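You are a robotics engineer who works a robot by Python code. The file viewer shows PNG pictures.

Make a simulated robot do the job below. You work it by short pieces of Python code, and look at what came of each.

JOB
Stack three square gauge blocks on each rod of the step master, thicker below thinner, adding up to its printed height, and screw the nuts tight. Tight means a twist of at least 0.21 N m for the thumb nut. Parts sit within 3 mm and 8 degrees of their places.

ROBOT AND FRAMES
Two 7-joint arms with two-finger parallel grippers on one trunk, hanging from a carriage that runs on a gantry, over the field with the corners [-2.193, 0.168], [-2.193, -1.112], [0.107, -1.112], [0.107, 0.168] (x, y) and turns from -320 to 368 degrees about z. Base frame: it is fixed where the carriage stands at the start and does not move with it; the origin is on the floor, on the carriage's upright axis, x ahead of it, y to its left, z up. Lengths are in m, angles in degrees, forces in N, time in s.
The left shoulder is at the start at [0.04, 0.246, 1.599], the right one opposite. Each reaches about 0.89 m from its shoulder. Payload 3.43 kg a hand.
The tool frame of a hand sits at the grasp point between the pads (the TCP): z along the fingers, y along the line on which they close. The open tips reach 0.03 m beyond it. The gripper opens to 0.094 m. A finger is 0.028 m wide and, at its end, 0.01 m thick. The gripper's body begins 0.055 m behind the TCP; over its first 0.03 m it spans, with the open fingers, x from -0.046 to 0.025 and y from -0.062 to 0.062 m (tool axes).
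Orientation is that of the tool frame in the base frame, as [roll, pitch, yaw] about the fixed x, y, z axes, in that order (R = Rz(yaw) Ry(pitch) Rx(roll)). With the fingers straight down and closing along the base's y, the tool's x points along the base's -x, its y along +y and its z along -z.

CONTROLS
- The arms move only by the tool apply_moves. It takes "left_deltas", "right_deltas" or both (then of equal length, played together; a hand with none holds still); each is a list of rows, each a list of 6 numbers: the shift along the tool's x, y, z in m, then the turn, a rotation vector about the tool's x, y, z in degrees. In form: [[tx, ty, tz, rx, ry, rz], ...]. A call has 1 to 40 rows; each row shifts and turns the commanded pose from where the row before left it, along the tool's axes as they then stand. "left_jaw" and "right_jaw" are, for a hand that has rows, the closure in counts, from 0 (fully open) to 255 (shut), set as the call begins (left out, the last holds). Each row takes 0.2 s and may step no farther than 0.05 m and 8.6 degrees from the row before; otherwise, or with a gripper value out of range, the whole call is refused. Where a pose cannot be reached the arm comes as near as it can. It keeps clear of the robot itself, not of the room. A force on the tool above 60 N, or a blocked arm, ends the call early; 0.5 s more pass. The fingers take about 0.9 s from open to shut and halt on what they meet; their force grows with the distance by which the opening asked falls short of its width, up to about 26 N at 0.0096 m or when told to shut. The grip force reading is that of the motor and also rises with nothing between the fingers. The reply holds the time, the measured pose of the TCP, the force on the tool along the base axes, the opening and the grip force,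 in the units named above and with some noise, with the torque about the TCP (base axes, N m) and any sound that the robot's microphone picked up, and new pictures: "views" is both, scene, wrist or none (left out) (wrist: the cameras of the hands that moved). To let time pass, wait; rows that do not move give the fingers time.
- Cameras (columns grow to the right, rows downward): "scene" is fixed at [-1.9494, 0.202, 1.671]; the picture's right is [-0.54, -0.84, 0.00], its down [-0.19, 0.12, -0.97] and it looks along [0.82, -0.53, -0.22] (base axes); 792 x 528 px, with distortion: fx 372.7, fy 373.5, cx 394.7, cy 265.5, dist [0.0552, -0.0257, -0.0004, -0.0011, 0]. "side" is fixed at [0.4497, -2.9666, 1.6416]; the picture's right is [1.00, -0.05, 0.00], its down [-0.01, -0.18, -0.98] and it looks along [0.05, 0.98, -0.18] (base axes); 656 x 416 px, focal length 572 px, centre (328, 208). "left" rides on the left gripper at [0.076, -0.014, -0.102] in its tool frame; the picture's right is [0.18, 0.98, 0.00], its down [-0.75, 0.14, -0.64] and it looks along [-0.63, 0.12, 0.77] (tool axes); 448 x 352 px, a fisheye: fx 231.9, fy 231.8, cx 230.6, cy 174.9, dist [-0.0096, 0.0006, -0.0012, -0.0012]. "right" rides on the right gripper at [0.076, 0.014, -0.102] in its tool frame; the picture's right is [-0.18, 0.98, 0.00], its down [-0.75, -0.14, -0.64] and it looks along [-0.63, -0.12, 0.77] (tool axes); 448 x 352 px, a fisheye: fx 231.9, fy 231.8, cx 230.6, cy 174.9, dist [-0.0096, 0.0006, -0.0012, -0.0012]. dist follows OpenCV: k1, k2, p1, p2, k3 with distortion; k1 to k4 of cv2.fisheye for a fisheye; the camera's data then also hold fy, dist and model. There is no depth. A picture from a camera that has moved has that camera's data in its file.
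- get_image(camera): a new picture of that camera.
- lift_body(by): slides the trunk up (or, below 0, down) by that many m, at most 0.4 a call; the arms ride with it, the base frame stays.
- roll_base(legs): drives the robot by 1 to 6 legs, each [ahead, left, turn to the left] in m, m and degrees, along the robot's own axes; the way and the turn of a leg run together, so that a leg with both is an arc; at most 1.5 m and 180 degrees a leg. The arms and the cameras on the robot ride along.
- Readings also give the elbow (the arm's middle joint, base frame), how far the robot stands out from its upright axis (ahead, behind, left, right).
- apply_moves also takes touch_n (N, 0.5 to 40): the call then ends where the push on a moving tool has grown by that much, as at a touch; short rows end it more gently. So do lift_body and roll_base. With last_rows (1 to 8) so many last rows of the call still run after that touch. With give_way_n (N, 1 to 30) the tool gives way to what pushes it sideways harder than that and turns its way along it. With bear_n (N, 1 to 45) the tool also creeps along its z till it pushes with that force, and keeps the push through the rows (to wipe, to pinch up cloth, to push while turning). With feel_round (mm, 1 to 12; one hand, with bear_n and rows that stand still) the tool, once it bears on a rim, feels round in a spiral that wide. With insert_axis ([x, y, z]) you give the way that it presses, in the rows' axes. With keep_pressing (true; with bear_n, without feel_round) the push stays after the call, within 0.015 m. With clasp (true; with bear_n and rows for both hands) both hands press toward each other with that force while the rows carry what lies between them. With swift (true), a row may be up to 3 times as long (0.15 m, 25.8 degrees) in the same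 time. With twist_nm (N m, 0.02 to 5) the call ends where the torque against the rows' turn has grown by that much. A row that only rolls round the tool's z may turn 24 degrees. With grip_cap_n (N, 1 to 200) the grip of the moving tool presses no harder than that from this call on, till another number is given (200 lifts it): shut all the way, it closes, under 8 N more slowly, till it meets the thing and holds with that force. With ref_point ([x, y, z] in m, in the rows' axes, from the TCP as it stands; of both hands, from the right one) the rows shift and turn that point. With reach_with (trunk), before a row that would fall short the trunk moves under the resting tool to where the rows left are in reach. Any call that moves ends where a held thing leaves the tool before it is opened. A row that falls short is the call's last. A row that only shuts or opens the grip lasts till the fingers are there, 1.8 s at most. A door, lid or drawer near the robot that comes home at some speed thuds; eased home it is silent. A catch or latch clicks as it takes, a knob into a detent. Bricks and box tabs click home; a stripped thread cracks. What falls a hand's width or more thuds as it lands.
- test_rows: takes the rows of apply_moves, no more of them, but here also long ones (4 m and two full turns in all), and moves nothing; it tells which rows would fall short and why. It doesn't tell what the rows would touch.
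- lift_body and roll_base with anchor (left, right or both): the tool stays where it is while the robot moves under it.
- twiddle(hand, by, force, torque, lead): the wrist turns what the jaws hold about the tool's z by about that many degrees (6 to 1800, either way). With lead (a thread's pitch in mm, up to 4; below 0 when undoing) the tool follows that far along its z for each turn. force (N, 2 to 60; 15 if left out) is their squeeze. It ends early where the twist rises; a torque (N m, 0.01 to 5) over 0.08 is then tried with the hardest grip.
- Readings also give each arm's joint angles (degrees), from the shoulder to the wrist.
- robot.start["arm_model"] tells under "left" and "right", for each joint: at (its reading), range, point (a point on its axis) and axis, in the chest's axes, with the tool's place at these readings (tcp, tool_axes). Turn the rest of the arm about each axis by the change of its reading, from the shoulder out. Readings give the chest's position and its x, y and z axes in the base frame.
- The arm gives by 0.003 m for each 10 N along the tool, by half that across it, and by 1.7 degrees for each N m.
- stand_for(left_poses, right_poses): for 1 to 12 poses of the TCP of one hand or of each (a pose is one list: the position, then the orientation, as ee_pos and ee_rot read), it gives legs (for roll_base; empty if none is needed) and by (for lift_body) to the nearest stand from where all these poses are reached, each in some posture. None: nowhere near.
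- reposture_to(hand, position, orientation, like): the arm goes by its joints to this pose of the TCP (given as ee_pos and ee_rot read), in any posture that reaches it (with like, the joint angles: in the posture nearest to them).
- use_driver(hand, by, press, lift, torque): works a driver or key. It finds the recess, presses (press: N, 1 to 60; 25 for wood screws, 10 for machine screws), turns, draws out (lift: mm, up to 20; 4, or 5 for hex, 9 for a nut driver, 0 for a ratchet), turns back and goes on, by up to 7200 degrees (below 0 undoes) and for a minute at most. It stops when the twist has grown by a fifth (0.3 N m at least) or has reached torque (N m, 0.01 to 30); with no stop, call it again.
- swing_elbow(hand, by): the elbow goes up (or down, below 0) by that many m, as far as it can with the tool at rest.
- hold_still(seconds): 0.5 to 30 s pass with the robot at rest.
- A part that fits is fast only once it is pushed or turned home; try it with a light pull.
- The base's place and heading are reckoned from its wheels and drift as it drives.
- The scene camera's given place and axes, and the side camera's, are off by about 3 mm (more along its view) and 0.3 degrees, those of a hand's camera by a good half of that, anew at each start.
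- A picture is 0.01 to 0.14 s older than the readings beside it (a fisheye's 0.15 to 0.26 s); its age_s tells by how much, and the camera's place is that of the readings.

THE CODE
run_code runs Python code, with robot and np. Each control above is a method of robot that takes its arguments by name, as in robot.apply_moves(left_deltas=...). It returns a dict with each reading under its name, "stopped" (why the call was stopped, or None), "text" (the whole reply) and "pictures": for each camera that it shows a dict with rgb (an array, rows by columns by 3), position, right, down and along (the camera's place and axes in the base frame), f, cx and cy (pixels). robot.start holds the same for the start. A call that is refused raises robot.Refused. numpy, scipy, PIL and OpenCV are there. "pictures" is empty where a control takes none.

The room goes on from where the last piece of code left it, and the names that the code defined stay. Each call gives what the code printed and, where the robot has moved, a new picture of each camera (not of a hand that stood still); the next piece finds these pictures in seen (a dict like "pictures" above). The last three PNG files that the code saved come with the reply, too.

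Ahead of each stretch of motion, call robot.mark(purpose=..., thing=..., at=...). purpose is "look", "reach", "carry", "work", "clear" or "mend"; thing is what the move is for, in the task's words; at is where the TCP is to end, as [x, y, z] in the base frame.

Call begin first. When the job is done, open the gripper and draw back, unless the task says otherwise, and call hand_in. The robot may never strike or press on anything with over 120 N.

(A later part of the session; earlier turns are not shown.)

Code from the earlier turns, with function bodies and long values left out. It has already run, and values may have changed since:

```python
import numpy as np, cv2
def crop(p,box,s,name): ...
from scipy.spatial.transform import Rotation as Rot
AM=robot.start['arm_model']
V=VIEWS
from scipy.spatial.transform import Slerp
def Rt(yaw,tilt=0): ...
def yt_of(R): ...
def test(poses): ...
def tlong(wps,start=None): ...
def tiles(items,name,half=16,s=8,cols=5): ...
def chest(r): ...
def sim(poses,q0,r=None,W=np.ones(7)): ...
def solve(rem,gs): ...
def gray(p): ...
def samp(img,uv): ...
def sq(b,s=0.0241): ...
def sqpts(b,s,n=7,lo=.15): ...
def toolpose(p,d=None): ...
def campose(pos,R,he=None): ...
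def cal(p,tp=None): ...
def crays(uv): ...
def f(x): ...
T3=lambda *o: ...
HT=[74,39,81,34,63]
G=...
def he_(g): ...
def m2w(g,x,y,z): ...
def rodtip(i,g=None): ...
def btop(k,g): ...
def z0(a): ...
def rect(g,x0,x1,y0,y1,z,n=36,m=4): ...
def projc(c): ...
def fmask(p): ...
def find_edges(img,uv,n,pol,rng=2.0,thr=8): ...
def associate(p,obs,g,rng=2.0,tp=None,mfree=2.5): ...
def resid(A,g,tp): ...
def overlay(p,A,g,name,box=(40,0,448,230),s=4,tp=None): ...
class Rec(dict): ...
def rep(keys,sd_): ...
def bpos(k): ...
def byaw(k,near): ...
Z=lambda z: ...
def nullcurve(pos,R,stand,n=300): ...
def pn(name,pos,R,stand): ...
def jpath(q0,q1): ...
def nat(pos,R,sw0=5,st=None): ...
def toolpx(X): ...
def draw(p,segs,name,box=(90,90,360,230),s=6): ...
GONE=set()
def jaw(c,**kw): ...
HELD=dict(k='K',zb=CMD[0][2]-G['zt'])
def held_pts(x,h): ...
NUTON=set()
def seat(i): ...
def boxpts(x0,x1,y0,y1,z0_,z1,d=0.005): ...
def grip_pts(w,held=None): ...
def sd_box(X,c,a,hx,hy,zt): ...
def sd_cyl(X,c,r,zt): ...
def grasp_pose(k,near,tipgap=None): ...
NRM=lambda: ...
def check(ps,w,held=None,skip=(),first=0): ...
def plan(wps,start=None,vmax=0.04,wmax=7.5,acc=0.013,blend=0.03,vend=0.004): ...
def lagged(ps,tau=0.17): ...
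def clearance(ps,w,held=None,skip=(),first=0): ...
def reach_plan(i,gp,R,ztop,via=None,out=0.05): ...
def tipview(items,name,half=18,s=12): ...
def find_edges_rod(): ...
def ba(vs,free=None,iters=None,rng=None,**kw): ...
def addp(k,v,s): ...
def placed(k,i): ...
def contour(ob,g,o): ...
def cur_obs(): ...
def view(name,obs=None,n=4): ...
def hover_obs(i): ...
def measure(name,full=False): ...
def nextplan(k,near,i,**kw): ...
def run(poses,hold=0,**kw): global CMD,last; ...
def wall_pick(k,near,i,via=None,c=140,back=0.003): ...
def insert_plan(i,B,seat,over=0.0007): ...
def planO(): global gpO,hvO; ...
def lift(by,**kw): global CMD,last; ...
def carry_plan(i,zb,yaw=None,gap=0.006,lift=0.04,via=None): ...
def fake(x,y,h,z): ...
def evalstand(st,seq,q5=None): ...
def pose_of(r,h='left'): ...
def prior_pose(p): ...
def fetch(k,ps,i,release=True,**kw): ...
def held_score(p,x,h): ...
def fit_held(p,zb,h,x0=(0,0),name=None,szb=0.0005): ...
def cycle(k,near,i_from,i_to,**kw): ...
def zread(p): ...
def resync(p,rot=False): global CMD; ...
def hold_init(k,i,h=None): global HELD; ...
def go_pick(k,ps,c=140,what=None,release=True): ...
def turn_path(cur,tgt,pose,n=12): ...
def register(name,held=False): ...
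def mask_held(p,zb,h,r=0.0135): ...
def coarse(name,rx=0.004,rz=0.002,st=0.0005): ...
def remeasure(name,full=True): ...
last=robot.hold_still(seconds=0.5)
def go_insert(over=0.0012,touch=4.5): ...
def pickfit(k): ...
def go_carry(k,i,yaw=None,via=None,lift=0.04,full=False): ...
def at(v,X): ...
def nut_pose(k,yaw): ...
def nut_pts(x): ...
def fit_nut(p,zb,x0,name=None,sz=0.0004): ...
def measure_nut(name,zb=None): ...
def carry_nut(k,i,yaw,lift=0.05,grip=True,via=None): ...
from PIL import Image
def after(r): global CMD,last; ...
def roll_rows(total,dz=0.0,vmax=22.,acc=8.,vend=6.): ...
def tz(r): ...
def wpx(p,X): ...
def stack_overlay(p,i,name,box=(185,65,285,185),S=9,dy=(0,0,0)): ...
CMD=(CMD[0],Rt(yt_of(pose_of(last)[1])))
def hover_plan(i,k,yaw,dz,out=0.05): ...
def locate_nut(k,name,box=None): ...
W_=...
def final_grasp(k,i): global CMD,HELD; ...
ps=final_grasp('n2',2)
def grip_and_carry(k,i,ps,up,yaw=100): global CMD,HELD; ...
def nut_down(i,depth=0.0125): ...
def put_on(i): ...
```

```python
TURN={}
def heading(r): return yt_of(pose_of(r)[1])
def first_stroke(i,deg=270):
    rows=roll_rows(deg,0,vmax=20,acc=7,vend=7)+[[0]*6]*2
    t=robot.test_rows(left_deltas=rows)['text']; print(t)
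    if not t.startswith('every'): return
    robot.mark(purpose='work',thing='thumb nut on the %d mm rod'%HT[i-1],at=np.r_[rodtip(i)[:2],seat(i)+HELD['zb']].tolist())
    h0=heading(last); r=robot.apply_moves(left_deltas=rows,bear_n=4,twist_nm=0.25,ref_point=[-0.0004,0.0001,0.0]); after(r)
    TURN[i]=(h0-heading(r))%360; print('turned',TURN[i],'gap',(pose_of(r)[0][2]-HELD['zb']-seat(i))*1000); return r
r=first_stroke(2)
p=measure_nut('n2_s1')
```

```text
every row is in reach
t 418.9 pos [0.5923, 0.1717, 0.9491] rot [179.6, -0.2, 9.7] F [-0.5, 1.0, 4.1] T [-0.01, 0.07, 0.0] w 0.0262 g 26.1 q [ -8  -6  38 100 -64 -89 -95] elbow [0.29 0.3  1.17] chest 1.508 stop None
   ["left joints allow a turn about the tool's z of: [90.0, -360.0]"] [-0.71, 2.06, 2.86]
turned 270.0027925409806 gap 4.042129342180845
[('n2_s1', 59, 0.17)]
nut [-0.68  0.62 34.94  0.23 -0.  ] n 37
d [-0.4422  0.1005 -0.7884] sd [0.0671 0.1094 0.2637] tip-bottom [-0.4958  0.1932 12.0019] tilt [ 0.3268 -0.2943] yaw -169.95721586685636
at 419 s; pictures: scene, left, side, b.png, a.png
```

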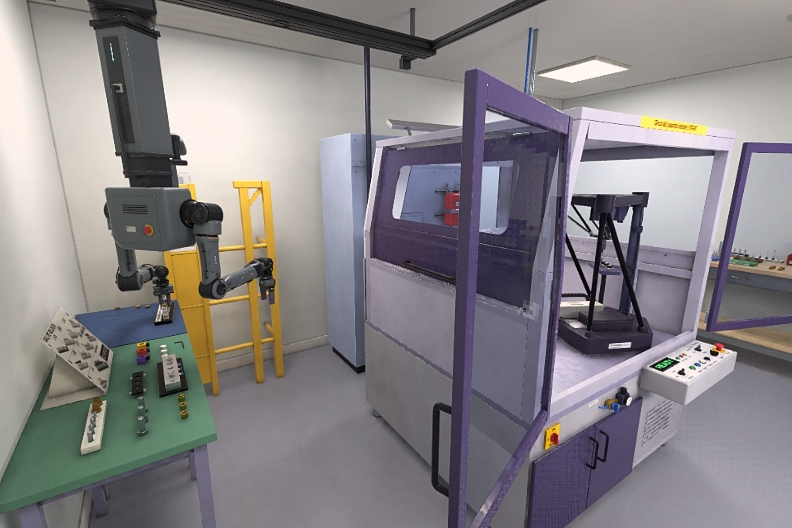

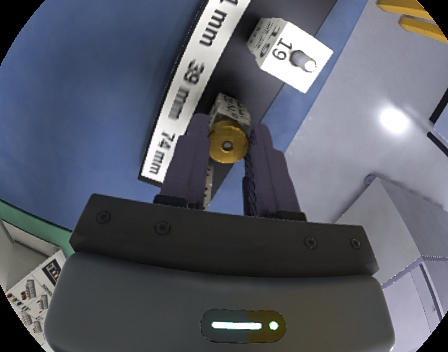

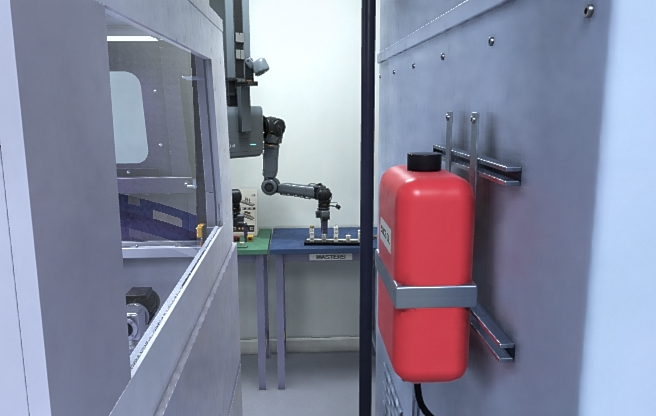

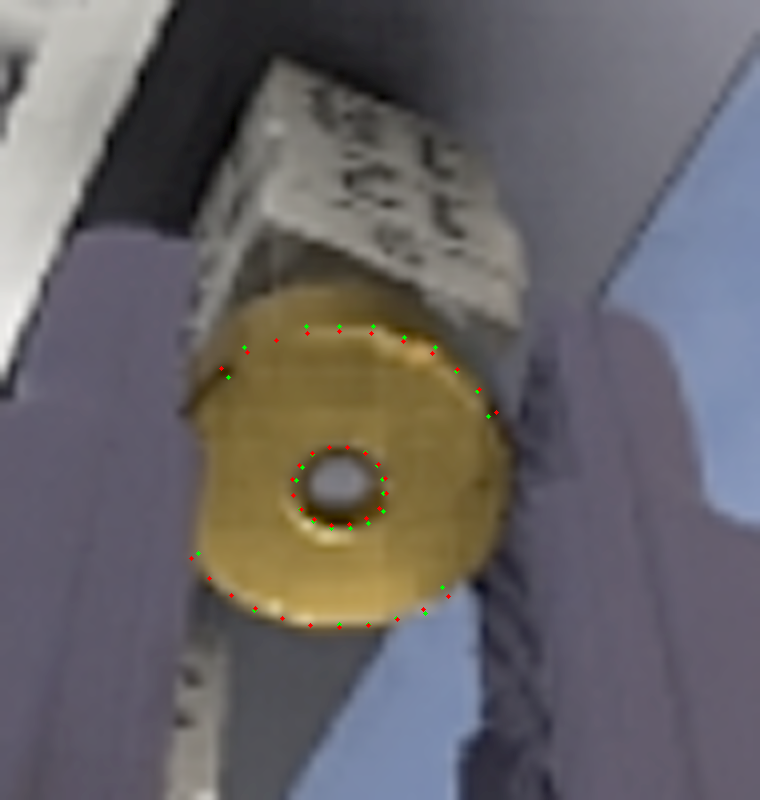

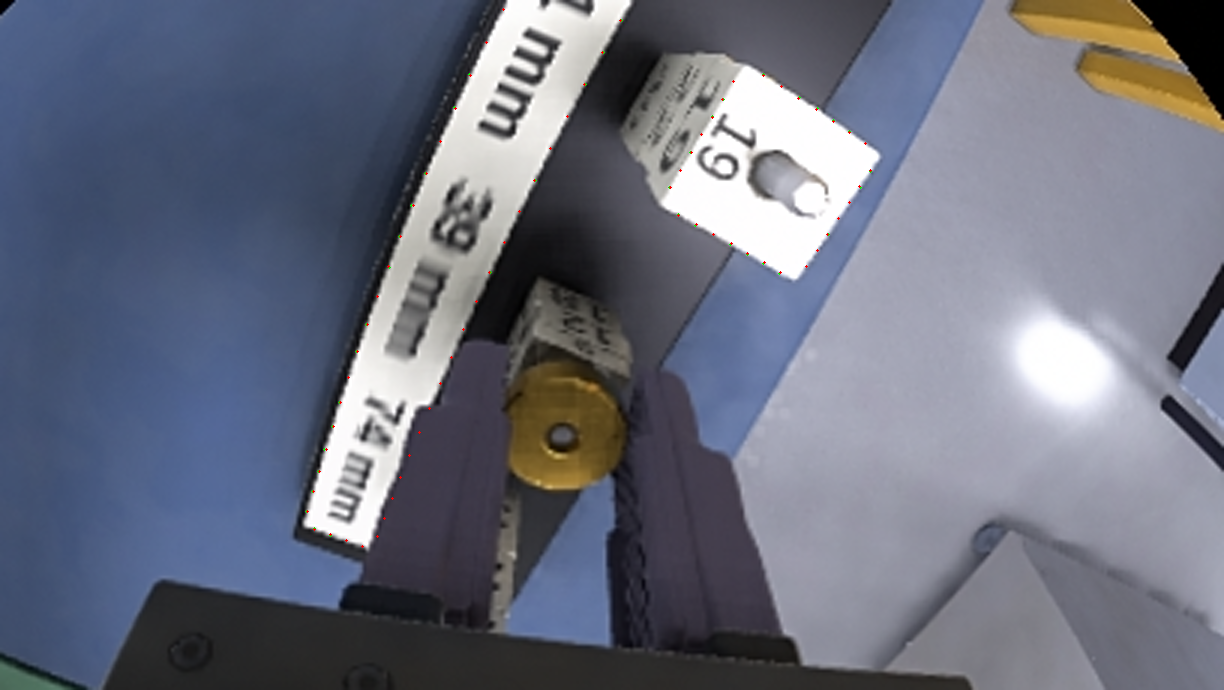

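```python
Z0={2:0.9485}
def rewind(i,to=100):
    global CMD
    r=robot.apply_moves(left_deltas=[[0]*6],left_jaw=158); pm,Rm=pose_of(r)
    h=heading(r); h=h-360 if h>130 else h
    ztgt=max(Z0[i]-TURN[i]/360*0.001,seat(i)+0.0335)
    r=robot.apply_moves(left_deltas=roll_rows(-(to-h),pm[2]-ztgt,vmax=23.5,acc=9,vend=8)); after(r); return r
def stroke(i,deg=270,bear=None):
    r=robot.apply_moves(left_deltas=[[0]*6],left_jaw=197); print('grip',r['left_grip_width'],r['left_finger_force'],r['left_wrist_force']); h0=heading(r)
    kw=dict(bear_n=bear) if bear else {}
    r=robot.apply_moves(left_deltas=roll_rows(deg,0 if bear else deg/360*0.001,vmax=20,acc=7,vend=7),twist_nm=0.15,**kw); after(r)
    TURN[i]+=(h0-heading(r))%360; print('turned',TURN[i],'tips over stack',(pose_of(r)[0][2]-0.0305-seat(i))*1000); return r
rewind(2); r=stroke(2,bear=3)
robot.hold_still(seconds=0.5) if False else None
p=view('n2_s2'); crop(p,(195,105,265,175),10,'c2.png'); crop(V['n2_s1'],(195,105,265,175),10,'c1.png')
Image.fromarray(np.hstack([np.array(Image.open('c1.png')),np.array(Image.open('c2.png'))])).save('c.png')
```

```text
t 422.9 pos [0.592, 0.169, 0.9484] rot [-179.9, -0.5, -80.0] F [0.4, 0.6, -0.9] T [-0.05, 0.04, -0.03] w 0.0358 g 0.0 q [ -9  -3  12 100  63 -90  74] elbow [0.29 0.31 1.17] chest 1.508 stop None
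   ["left joints allow a turn about the tool's z of: [360.0, -110.0]"] None
grip 0.0273 15.6 [0.0, -0.2, 0.0]
t 427.4 pos [0.591, 0.1702, 0.9467] rot [179.9, -0.3, 9.6] F [-2.0, 2.8, 4.4] T [0.01, 0.02, 0.0] w 0.0274 g 16.1 q [ -8  -5  38  99 -65 -89 -94] elbow [0.29 0.3  1.17] chest 1.508 stop None
   ["left joints allow a turn about the tool's z of: [90.0, -360.0]"] None
turned 540.0033161378954 tips over stack 6.123048884473126
at 427 s; pictures: scene, side, c2.png, c1.png, c.png
```

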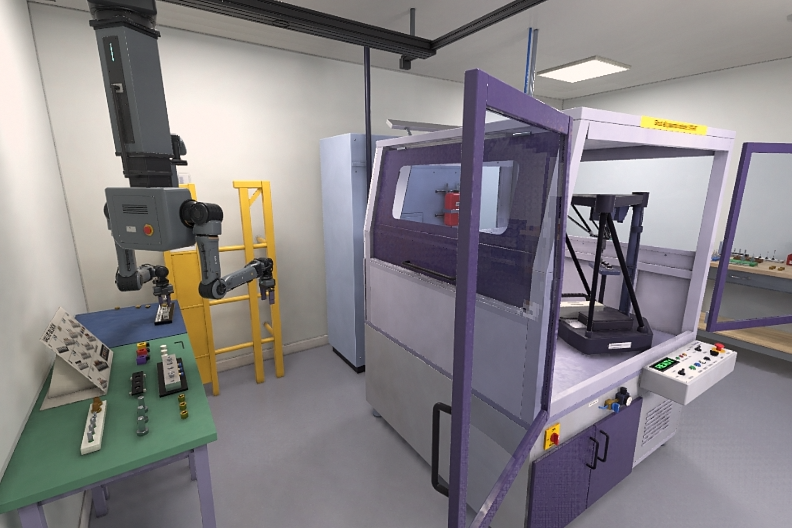

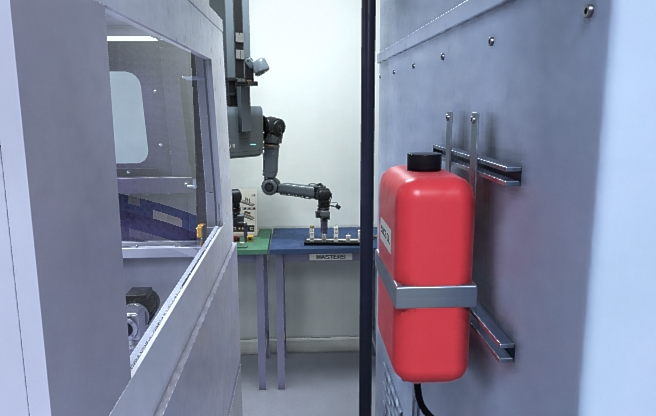

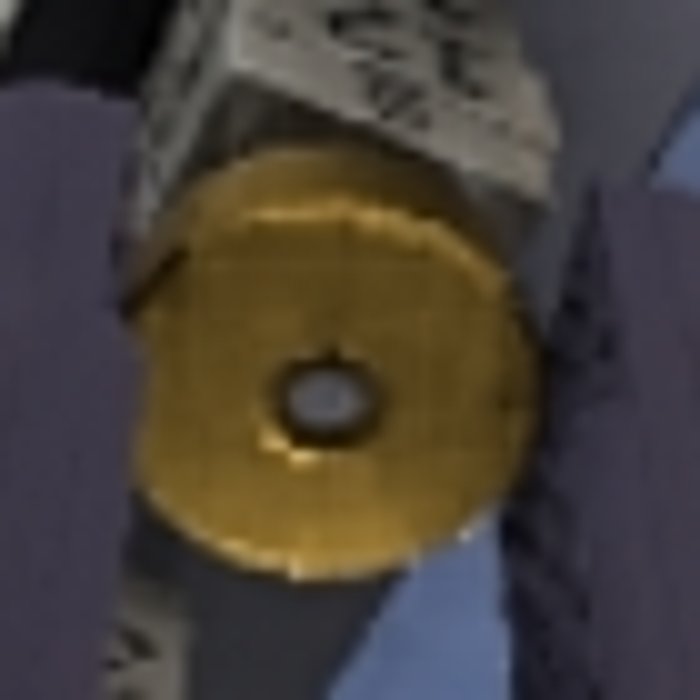

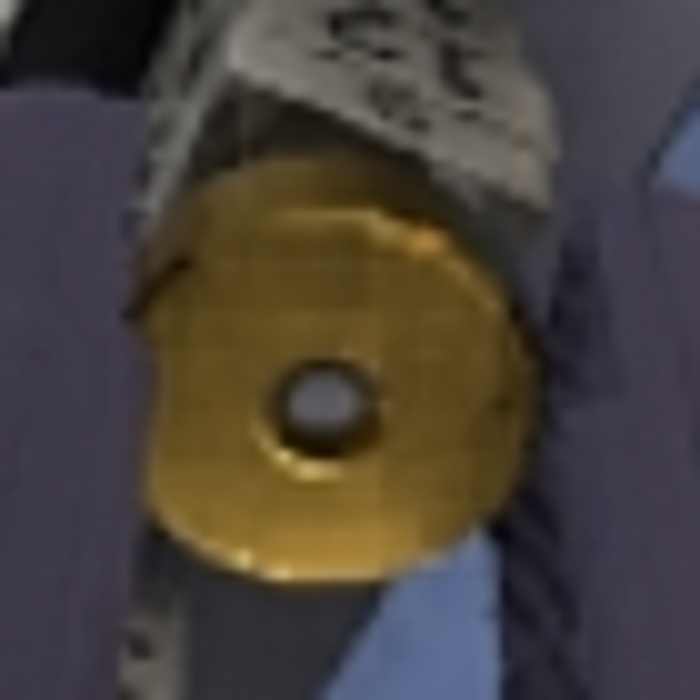

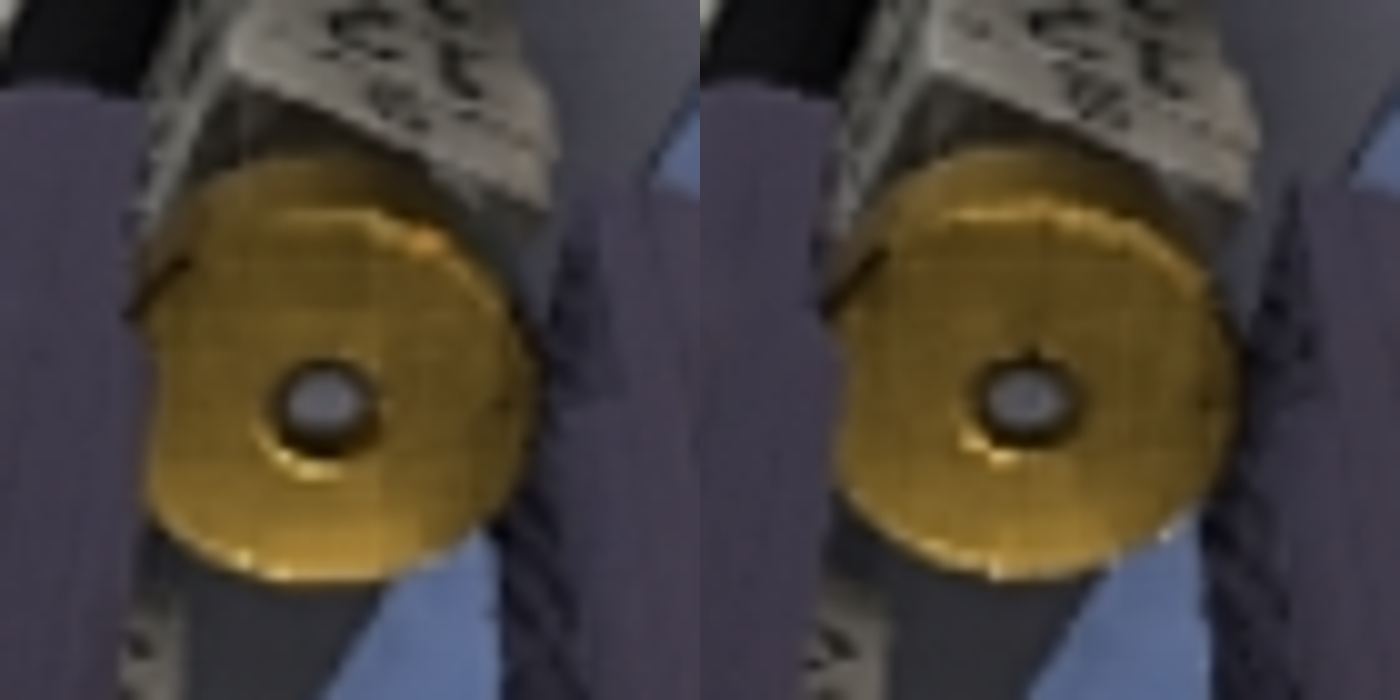

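```python
def run_down(i,n=5):
    for s in range(n):
        rewind(i); r=stroke(i)
        if r['stopped'] or max(abs(v) for v in r['left_wrist_force'])>12: break
    return r
r=run_down(2,4)
p=view('n2_s3'); crop(p,(195,105,265,175),10,'c2.png')
```

```text
t 432.1 pos [0.592, 0.17, 0.9476] rot [-179.6, -0.4, -79.6] F [1.1, -0.5, 0.4] T [-0.02, 0.01, -0.02] w 0.0363 g 0.1 q [ -9  -3  12 100  62 -89  75] elbow [0.29 0.3  1.17] chest 1.508 stop None
   ["left joints allow a turn about the tool's z of: [360.0, -120.0]"] None
grip 0.0266 13.3 [-0.2, -0.2, 1.4]
t 436.3 pos [0.5918, 0.1709, 0.9458] rot [179.7, -0.2, 10.0] F [2.3, 1.8, 0.1] T [0.01, 0.0, 0.02] w 0.0265 g 12.1 q [ -8  -5  38  99 -65 -89 -93] elbow [0.29 0.31 1.17] chest 1.508 stop None
   ["left joints allow a turn about the tool's z of: [100.0, -360.0]"] None
turned 810.0054105399091 tips over stack 5.223048884473114
t 440.3 pos [0.5909, 0.1699, 0.9466] rot [-179.5, -0.5, -79.8] F [-0.4, 0.5, 0.8] T [-0.04, 0.01, -0.01] w 0.0353 g 0.1 q [ -9  -4  13 100  62 -88  74] elbow [0.29 0.3  1.17] chest 1.508 stop None
   ["left joints allow a turn about the tool's z of: [360.0, -120.0]"] None
grip 0.0272 15.7 [0.1, -0.5, 0.6]
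t 444.5 pos [0.5896, 0.1706, 0.9451] rot [179.9, -0.3, 9.6] F [0.4, 3.3, 0.5] T [0.03, 0.0, 0.03] w 0.0269 g 14.9 q [ -8  -4  37  99 -66 -89 -92] elbow [0.3  0.31 1.17] chest 1.508 stop None
   ["left joints allow a turn about the tool's z of: [100.0, -360.0]"] None
turned 1080.1094248077295 tips over stack 4.523048884473191
t 448.6 pos [0.5916, 0.1691, 0.9444] rot [-179.8, -0.5, -80.0] F [-0.6, 0.5, 1.1] T [-0.04, -0.03, -0.01] w 0.0361 g 0.1 q [ -9  -4  13  99  62 -88  74] elbow [0.29 0.3  1.17] chest 1.508 stop None
   ["left joints allow a turn about the tool's z of: [360.0, -120.0]"] None
grip 0.027 15.2 [-0.3, 0.2, -0.8]
t 452.9 pos [0.5916, 0.1703, 0.9438] rot [179.7, -0.1, 9.5] F [0.9, 4.3, 0.0] T [-0.02, -0.01, 0.04] w 0.0263 g 13.5 q [ -8  -4  37  98 -66 -88 -92] elbow [0.3  0.31 1.17] chest 1.508 stop None
   ["left joints allow a turn about the tool's z of: [100.0, -360.0]"] None
turned 1350.71082106546 tips over stack 3.223048884473112
t 456.9 pos [0.5918, 0.1684, 0.9438] rot [-179.5, -0.4, -80.1] F [-0.4, 0.2, -0.4] T [-0.02, -0.02, 0.01] w 0.0353 g 0.1 q [ -9  -4  14  99  62 -88  74] elbow [0.29 0.3  1.17] chest 1.508 stop None
   ["left joints allow a turn about the tool's z of: [360.0, -120.0]"] None
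grip 0.0274 15.7 [-0.6, 0.2, 0.7]
t 459.9 pos [0.5925, 0.1702, 0.9423] rot [179.8, 0.6, 162.3] F [1.9, 1.6, -0.5] T [0.07, -0.08, -0.11] w 0.0263 g 13.3 q [-14  -6  22 104   6 -88   2] elbow [0.26 0.32 1.17] chest 1.508 stop stopped in row 8 (left hand): the torque grew by the amount asked; the commanded pose is now the measured one
   ["left joints allow a turn about the tool's z of: [250.0, -240.0]", 'stopped in row 8 (left hand): the torque grew by the amount asked; the commanded pose is now the measured one'] None
turned 1468.2118683932697 tips over stack 1.7230488844731662
at 460 s; pictures: scene, left, side, c2.png
```

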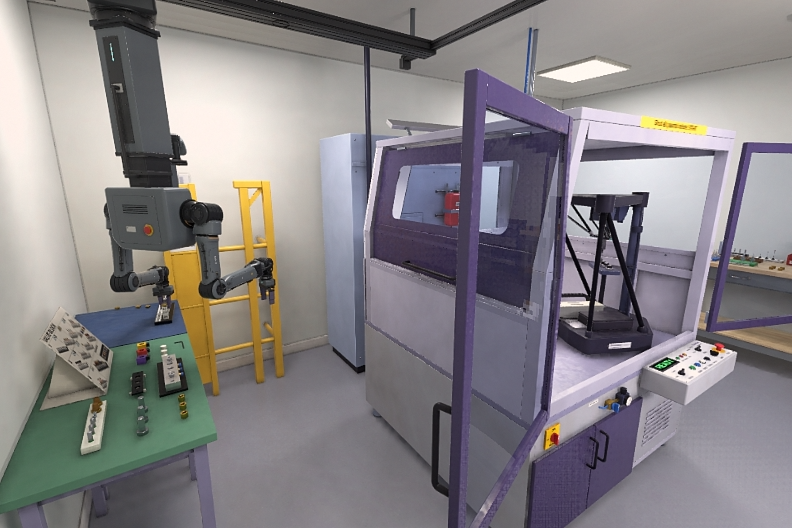

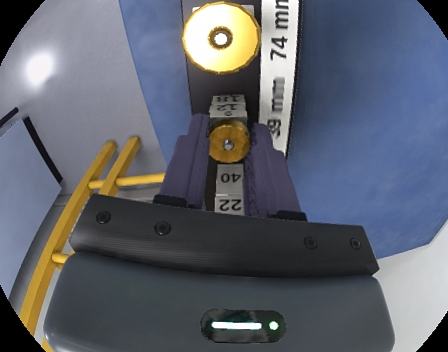

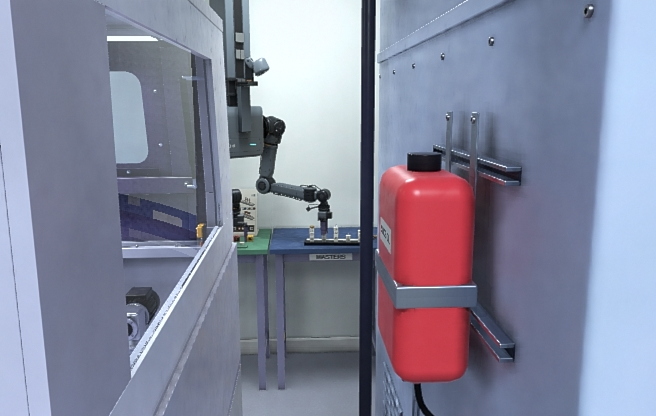

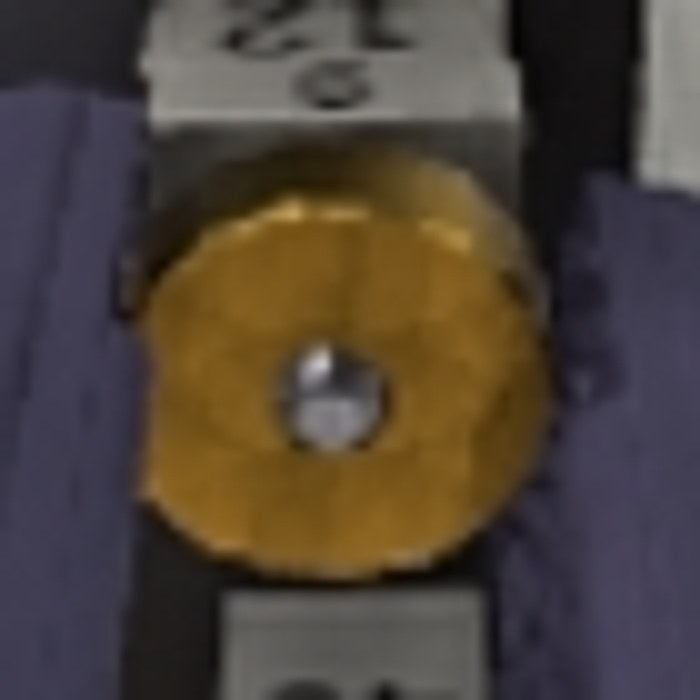

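```python
r=robot.apply_moves(left_deltas=[[0,0,-0.0015,0,0,0],[0]*6,[0]*6]); after(r)
r=robot.twiddle(hand='left',by=150,force=26,torque=0.29,lead=1.0); after(r)
p=measure_nut('n2_done'); stack_overlay(p,2,'s.png')
```

```text
t 460.5 pos [0.5925, 0.1702, 0.9423] rot [179.8, 0.7, 162.4] F [3.1, 1.0, -0.1] T [0.04, -0.03, 0.0] w 0.0263 g 12.6 q [-14  -6  22 104   6 -88   2] elbow [0.26 0.32 1.17] chest 1.508 stop None
   ["left joints allow a turn about the tool's z of: [250.0, -230.0]"] [3.6, 1.71, 0.0]
t 471.1 pos [0.5926, 0.1702, 0.9423] rot [179.9, 0.8, 156.9] F [-0.5, 0.4, -0.4] T [0.0, -0.03, 0.0] w 0.0408 g 0.1 q [-14  -6  23 104   4 -88  -1] elbow [0.26 0.32 1.18] chest 1.508 stop the twist at the wrist rose to the torque asked for
   ['fingers rolled: 2.0', 'strokes: 2', 'stopped: the twist at the wrist rose to the torque asked for'] [0.25, 0.04, 0.17]
[('n2_done', 23, 0.17)]
nut [ 0.16  0.82 34.94  0.29  0.3 ] n 37
d [-0.0454 -0.4496  0.046 ] sd [1.7413 0.2863 0.954 ] tip-bottom [-1.9161  0.3318 17.9288] tilt [ 0.7128 -0.2077] yaw -22.94170715873463
at 471 s; pictures: scene, left, side, b.png, a.png, s.png
```

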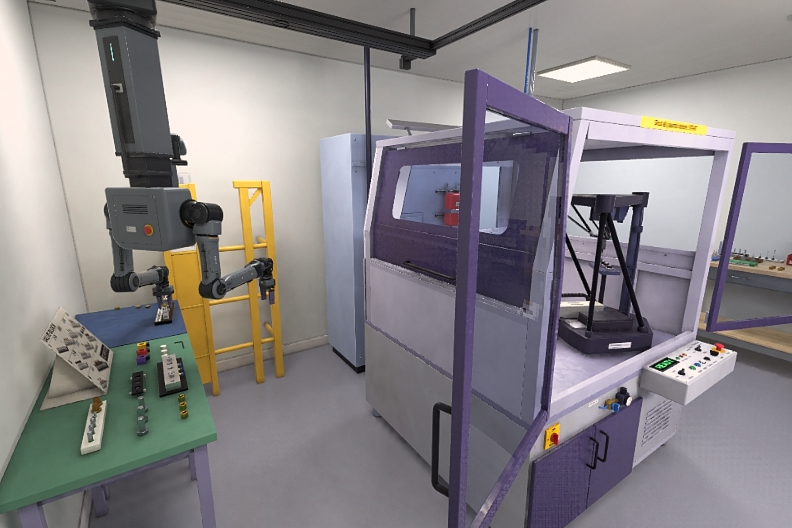

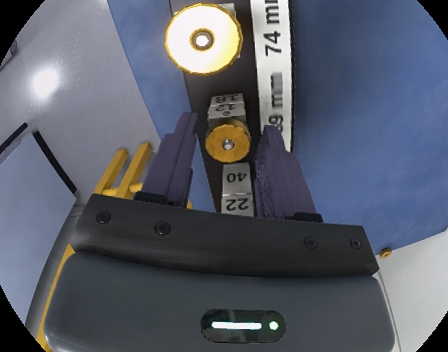

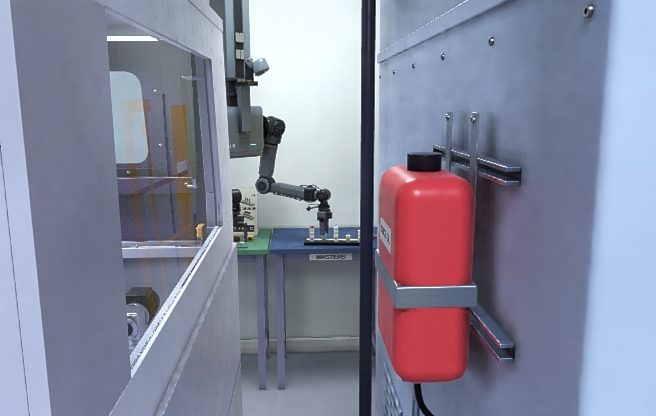

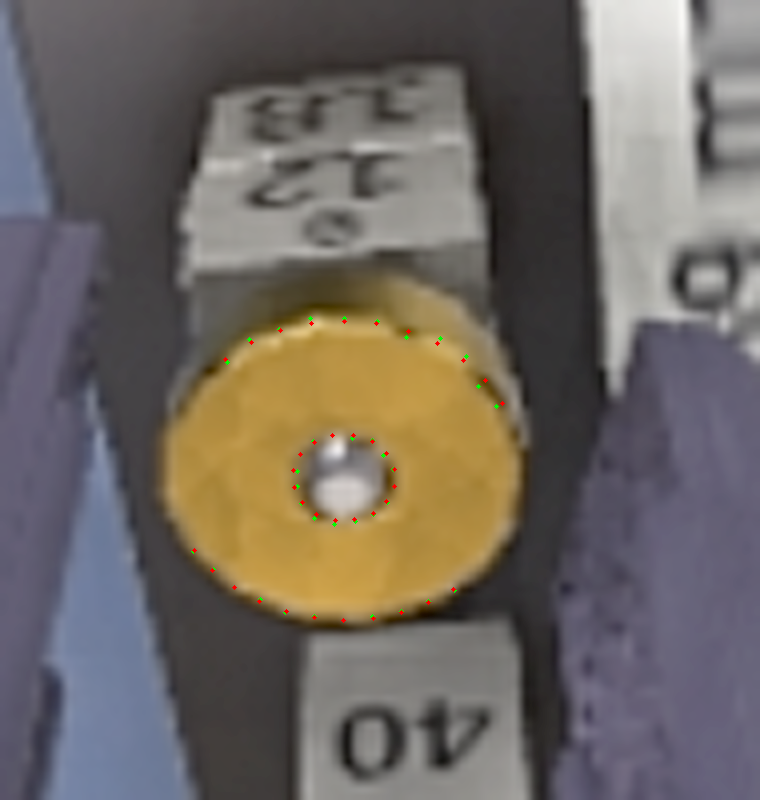

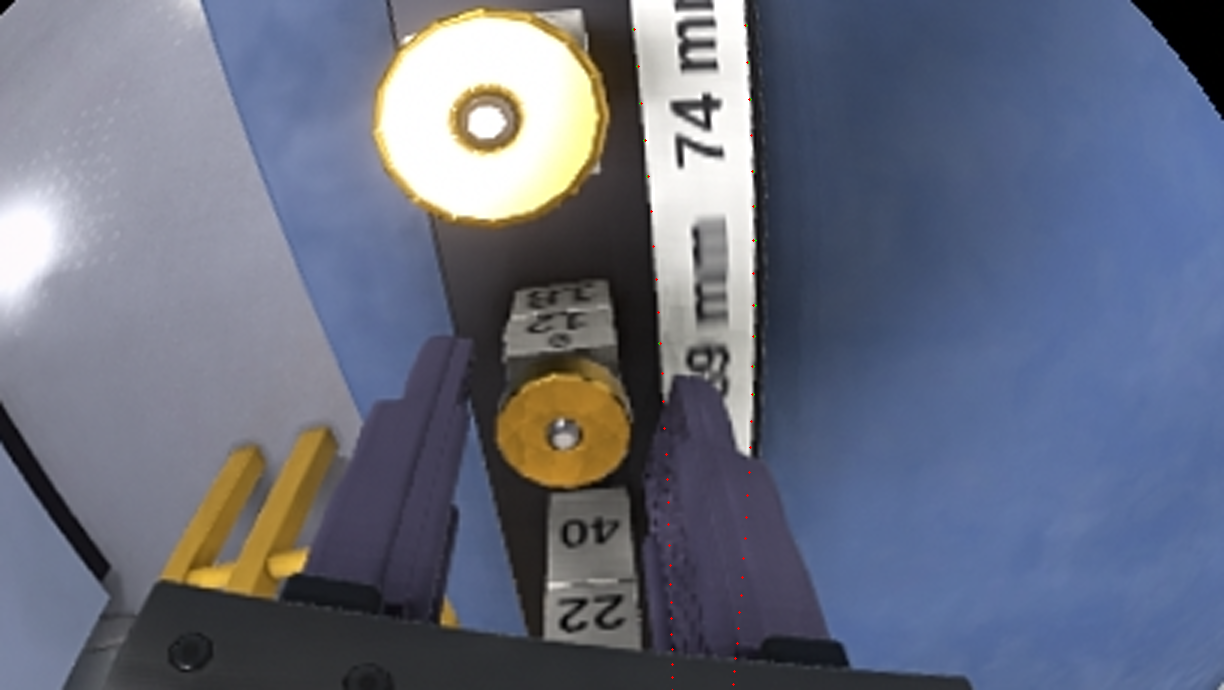

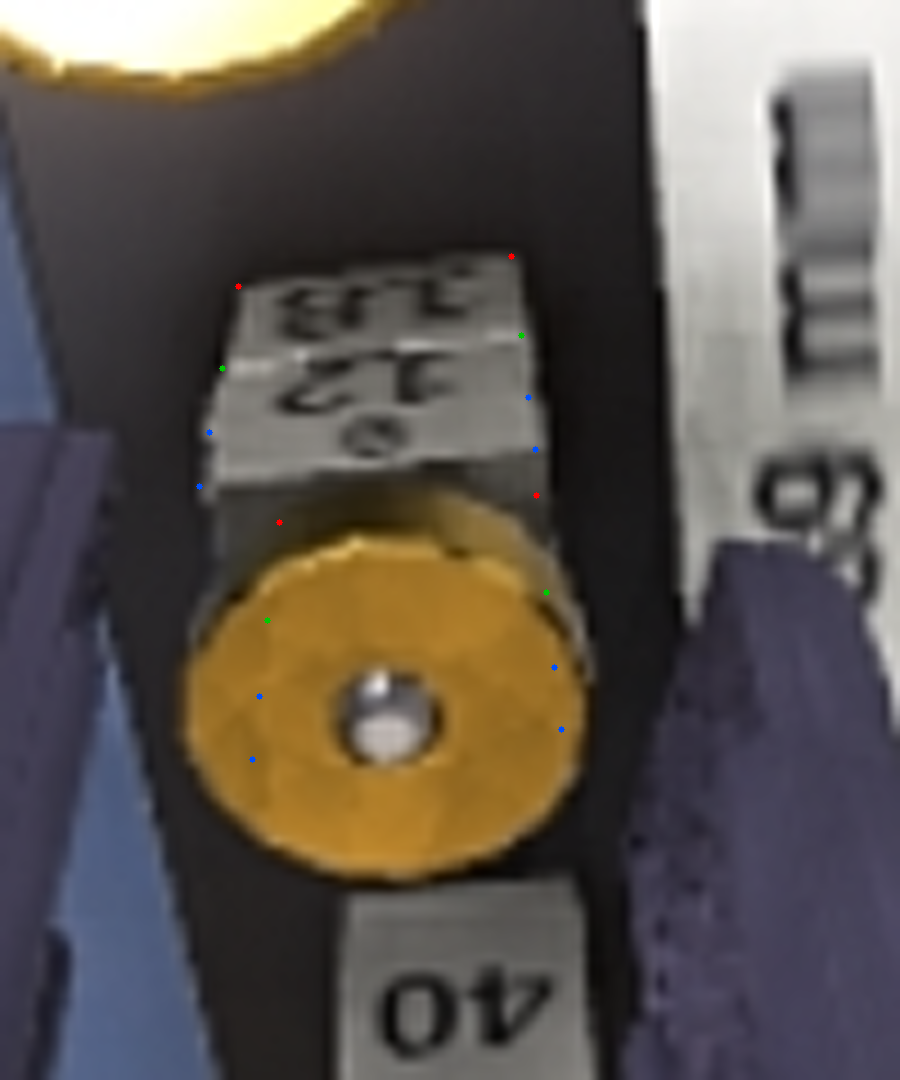

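```python
NUTON.add(2) if isinstance(NUTON,set) else NUTON.append(2)
CMD=(pose_of(last)[0],Rt(heading(last)))
for yaw in (20,50):
  for dz in (0.20,0.22,0.24):
    ps=hover_plan(2,'n3',yaw,dz); print(yaw,dz,end=' '); check(ps,0.042,first=2); print('   final',tlong([ps[-1],(ps[-1][0]-Z(0.017),ps[-1][1])]))
```

```text
20 0.2 18 every row is in reach | clear {'nut2': 7.4, 'r2': 13.7} | qmin [ -14   -8   23   37    2 -101  -11] qmax [ 32  42  52 109   9 -88   1]
   final every row is in reach
20 0.22 18 every row is in reach | clear {'nut2': 7.5, 'r2': 13.6} | qmin [ -14   -8   23   41    2 -102  -11] qmax [ 31  42  51 109  10 -90   1]
   final every row is in reach
20 0.24 18 every row is in reach | clear {'nut2': 7.6, 'r2': 13.7} | qmin [ -14   -8   23   44    2 -104  -10] qmax [ 31  42  51 109  10 -90   1]
   final every row is in reach
50 0.2 18 every row is in reach | clear {'nut2': 7.4, 'r2': 13.7} | qmin [ -14   -8   23   35    2 -101   -8] qmax [ 34  42  49 109  19 -87  23]
   final every row is in reach
50 0.22 18 every row is in reach | clear {'nut2': 7.5, 'r2': 13.6} | qmin [ -14   -8   23   39    2 -102   -8] qmax [ 33  42  49 109  19 -90  22]
   final every row is in reach
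50 0.24 18 every row is in reach | clear {'nut2': 7.6, 'r2': 13.7} | qmin [ -14   -8   23   43    2 -104   -8] qmax [ 32  42  49 109  19 -90  23]
   final every row is in reach
at 471 s; pictures: scene, side
```

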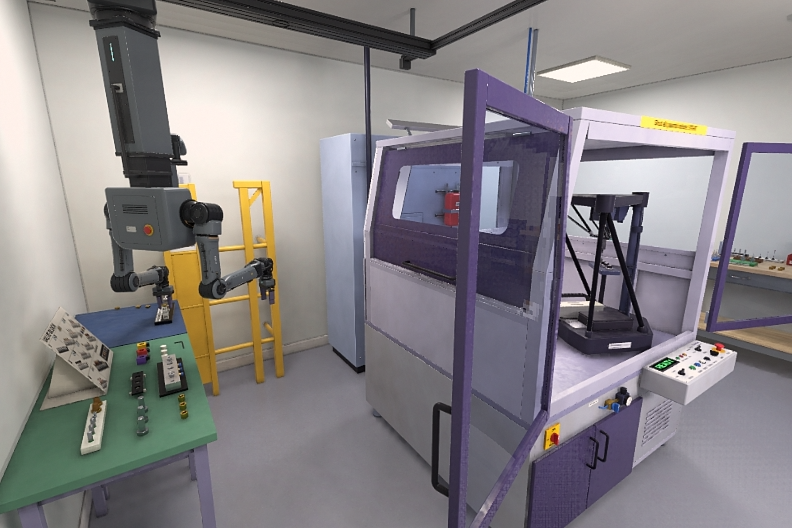

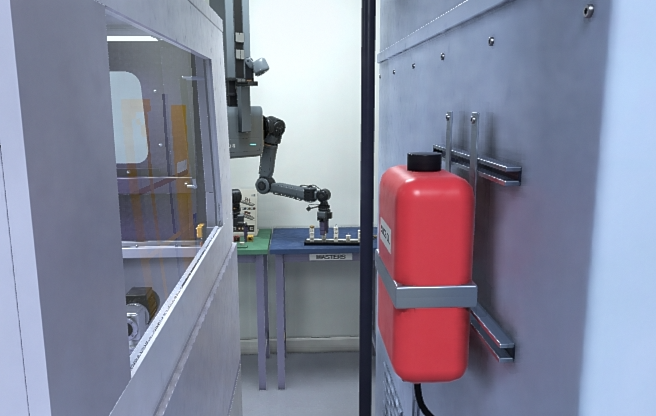

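```python
def fetch(i_from,k,yaw,dz):
    global W_
    ps=hover_plan(i_from,k,yaw,dz)
    if not check(ps,0.042,first=2): return
    robot.mark(purpose='reach',thing='thumb nut',at=nut_pose(k,yaw)[0].tolist()); run(ps,hold=2)
    x,W_=locate_nut(k,k+'_hi'); return x
x=fetch(2,'n3',50,0.19)
```

```text
18 every row is in reach | clear {'nut2': 7.4, 'r2': 13.7} | qmin [ -14   -8   23   32    2 -100   -8] qmax [ 35  43  50 109  19 -84  23]
t 475.0 pos [0.9468, 0.4188, 1.0781] rot [-179.2, 0.1, -130.3] F [0.6, 0.0, -0.1] T [-0.04, 0.0, -0.02] w 0.0408 g 0.1 q [ 34  42  47  35  18 -86  22] elbow [0.6  0.34 1.32] chest 1.508 stop None err [-2.   0.6  4.9]
pred [ -0.5   2.  229.1] fit [ -1.    3.7 228.8] n 21 world [0.9461 0.4215 0.8493]
at 475 s; pictures: scene, left, side, b.png
```

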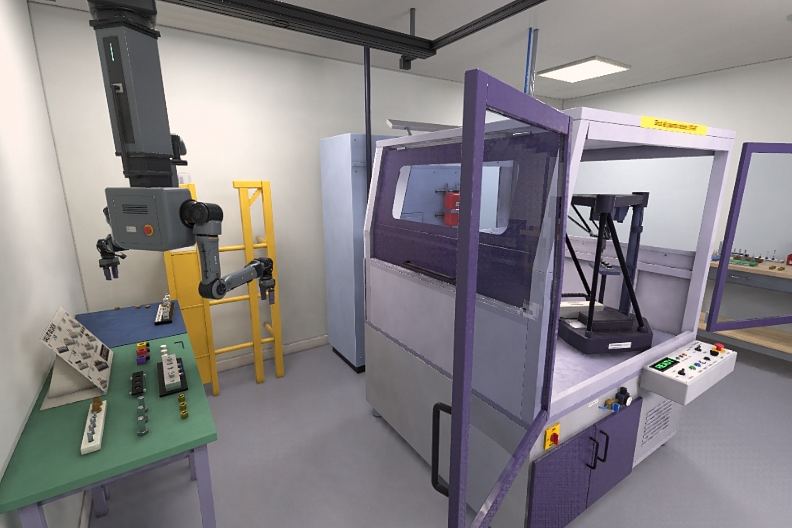

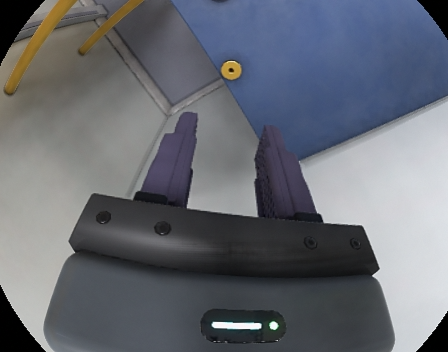

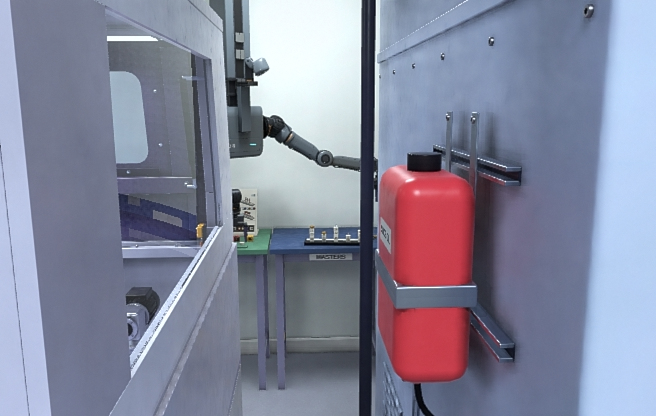

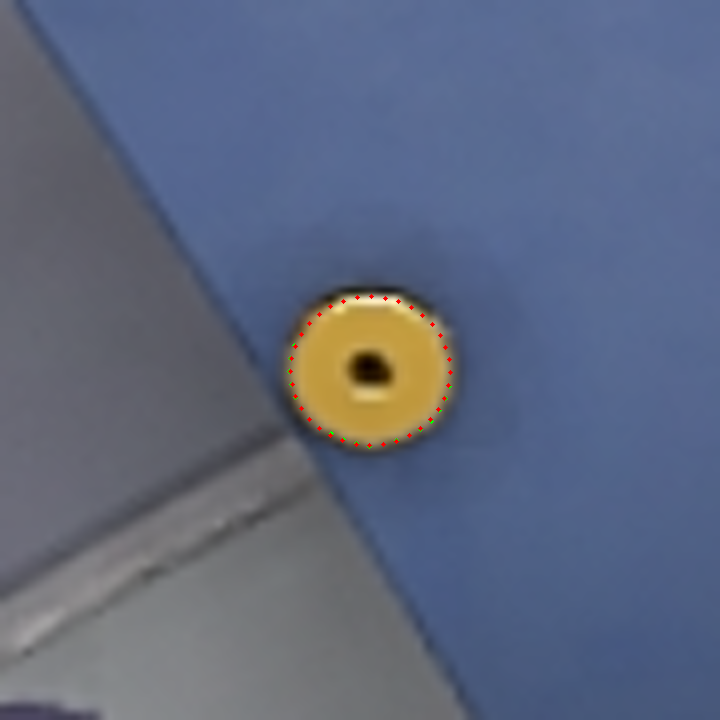

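```python
lift(-(pose_of(last)[0][2]-0.901)); last=robot.hold_still(seconds=0.5)
ps=final_grasp('n3',3)
```

```text
t 477.7 pos [0.9461, 0.4175, 0.8997] rot [-179.2, 0.1, -130.4] F [0.3, 0.0, -0.6] T [-0.02, -0.02, 0.01] w 0.0408 g 0.1 q [ 34  41  47  35  18 -86  22] elbow [0.6  0.34 1.14] chest 1.332 stop None
pred [-2.7  1.7 51.2] fit [-0.9  2.  50.9] n 21 world [0.9447 0.4204 0.8493]
corr [  0.   1. -17.] every row is in reach
at 478 s; pictures: scene, right, left, side, b.png
```

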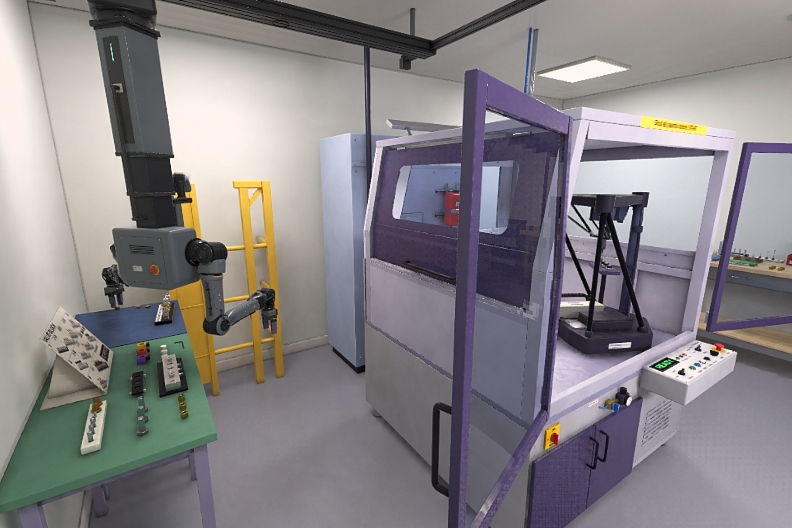

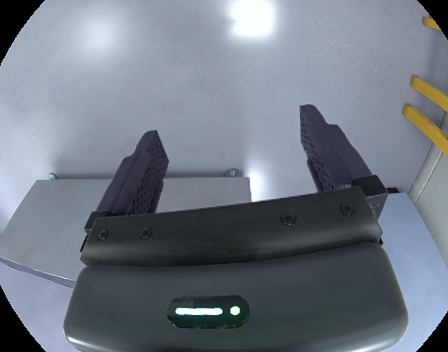

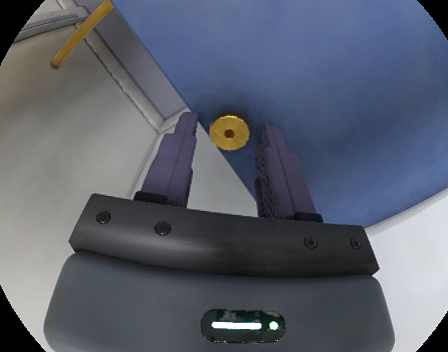

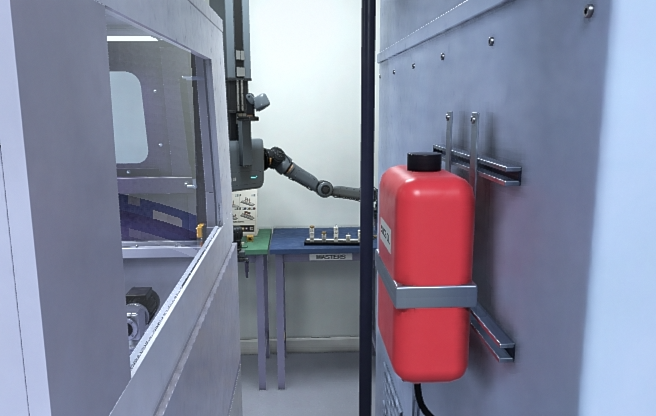

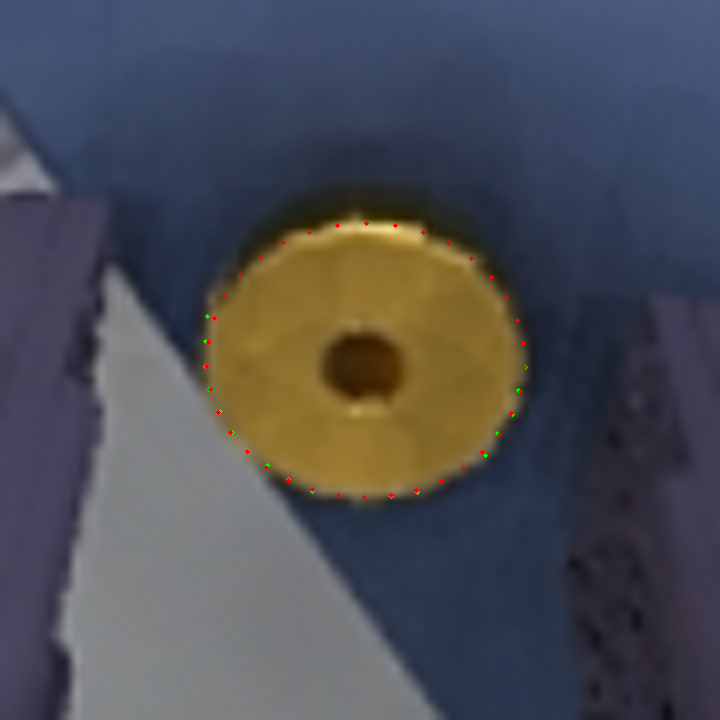

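```python
pm,Rm=pose_of(last); print(np.degrees(Rm[:2,2]))
Rv=Rt(heading(last)); Rs=Slerp([0,1],Rot.from_matrix([Rv,Rm]))(0.85).as_matrix()
ps=[(pm,Rs)]+[(q,Rv) for q,_ in ps[1:]]; CMD=ps[0]
p=grip_and_carry('n3',3,ps,0.205)
```

```text
[ 0.6754 -0.4403]
t 479.4 pos [0.9468, 0.4197, 0.8843] rot [-179.8, -0.1, -130.4] F [-0.9, 0.2, 0.4] T [0.02, 0.0, -0.04] w 0.0408 g 0.1 q [ 35  43  47  29  17 -82  23] elbow [0.6  0.34 1.15] chest 1.332 stop None err [0.5 1.2 1.1]
t 480.1 pos [0.9468, 0.4197, 0.8843] rot [-179.7, -0.1, -130.4] F [0.8, 0.2, 0.3] T [-0.04, 0.01, -0.02] w 0.0264 g 26.0 q [ 36  43  47  29  17 -82  23] elbow [0.6  0.34 1.15] chest 1.332 stop None err [0.5 1.2 1.1]
zb 0.03558091954229229
t 483.2 pos [0.9464, 0.419, 1.0887] rot [-179.7, -0.1, -130.4] F [0.5, 0.5, -0.3] T [0.01, 0.0, 0.01] w 0.0264 g 26.2 q [ 36  43  47  28  16 -81  23] elbow [0.6  0.34 1.36] chest 1.537 stop None
15 every row is in reach | clear {'r3': 6.0} | qmin [  -3    9    7   34   19 -103   23] qmax [ 33  40  48  95  71 -84  73]
t 486.6 pos [0.6602, 0.163, 1.0084] rot [-179.8, -0.1, -80.3] F [1.1, -0.1, -0.6] T [0.0, -0.02, 0.02] w 0.0264 g 26.2 q [ -2   7  10  94  64 -98  75] elbow [0.37 0.31 1.2 ] chest 1.536 stop None err [ 1.2 -0.4 -1.3]
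[('n3_hov', 135, 0.37)]
nut [-1.56  0.69 35.54  0.29 -0.11] n 38
d [0.2354 1.252  0.2009] sd [0.2249 0.1873 0.3287] tip-bottom [-1.0662 -1.9766 -5.0842] tilt [ 0.2143 -0.171 ] yaw 99.76326846413326
at 487 s; pictures: scene, right, left, side, b.png, a.png
```

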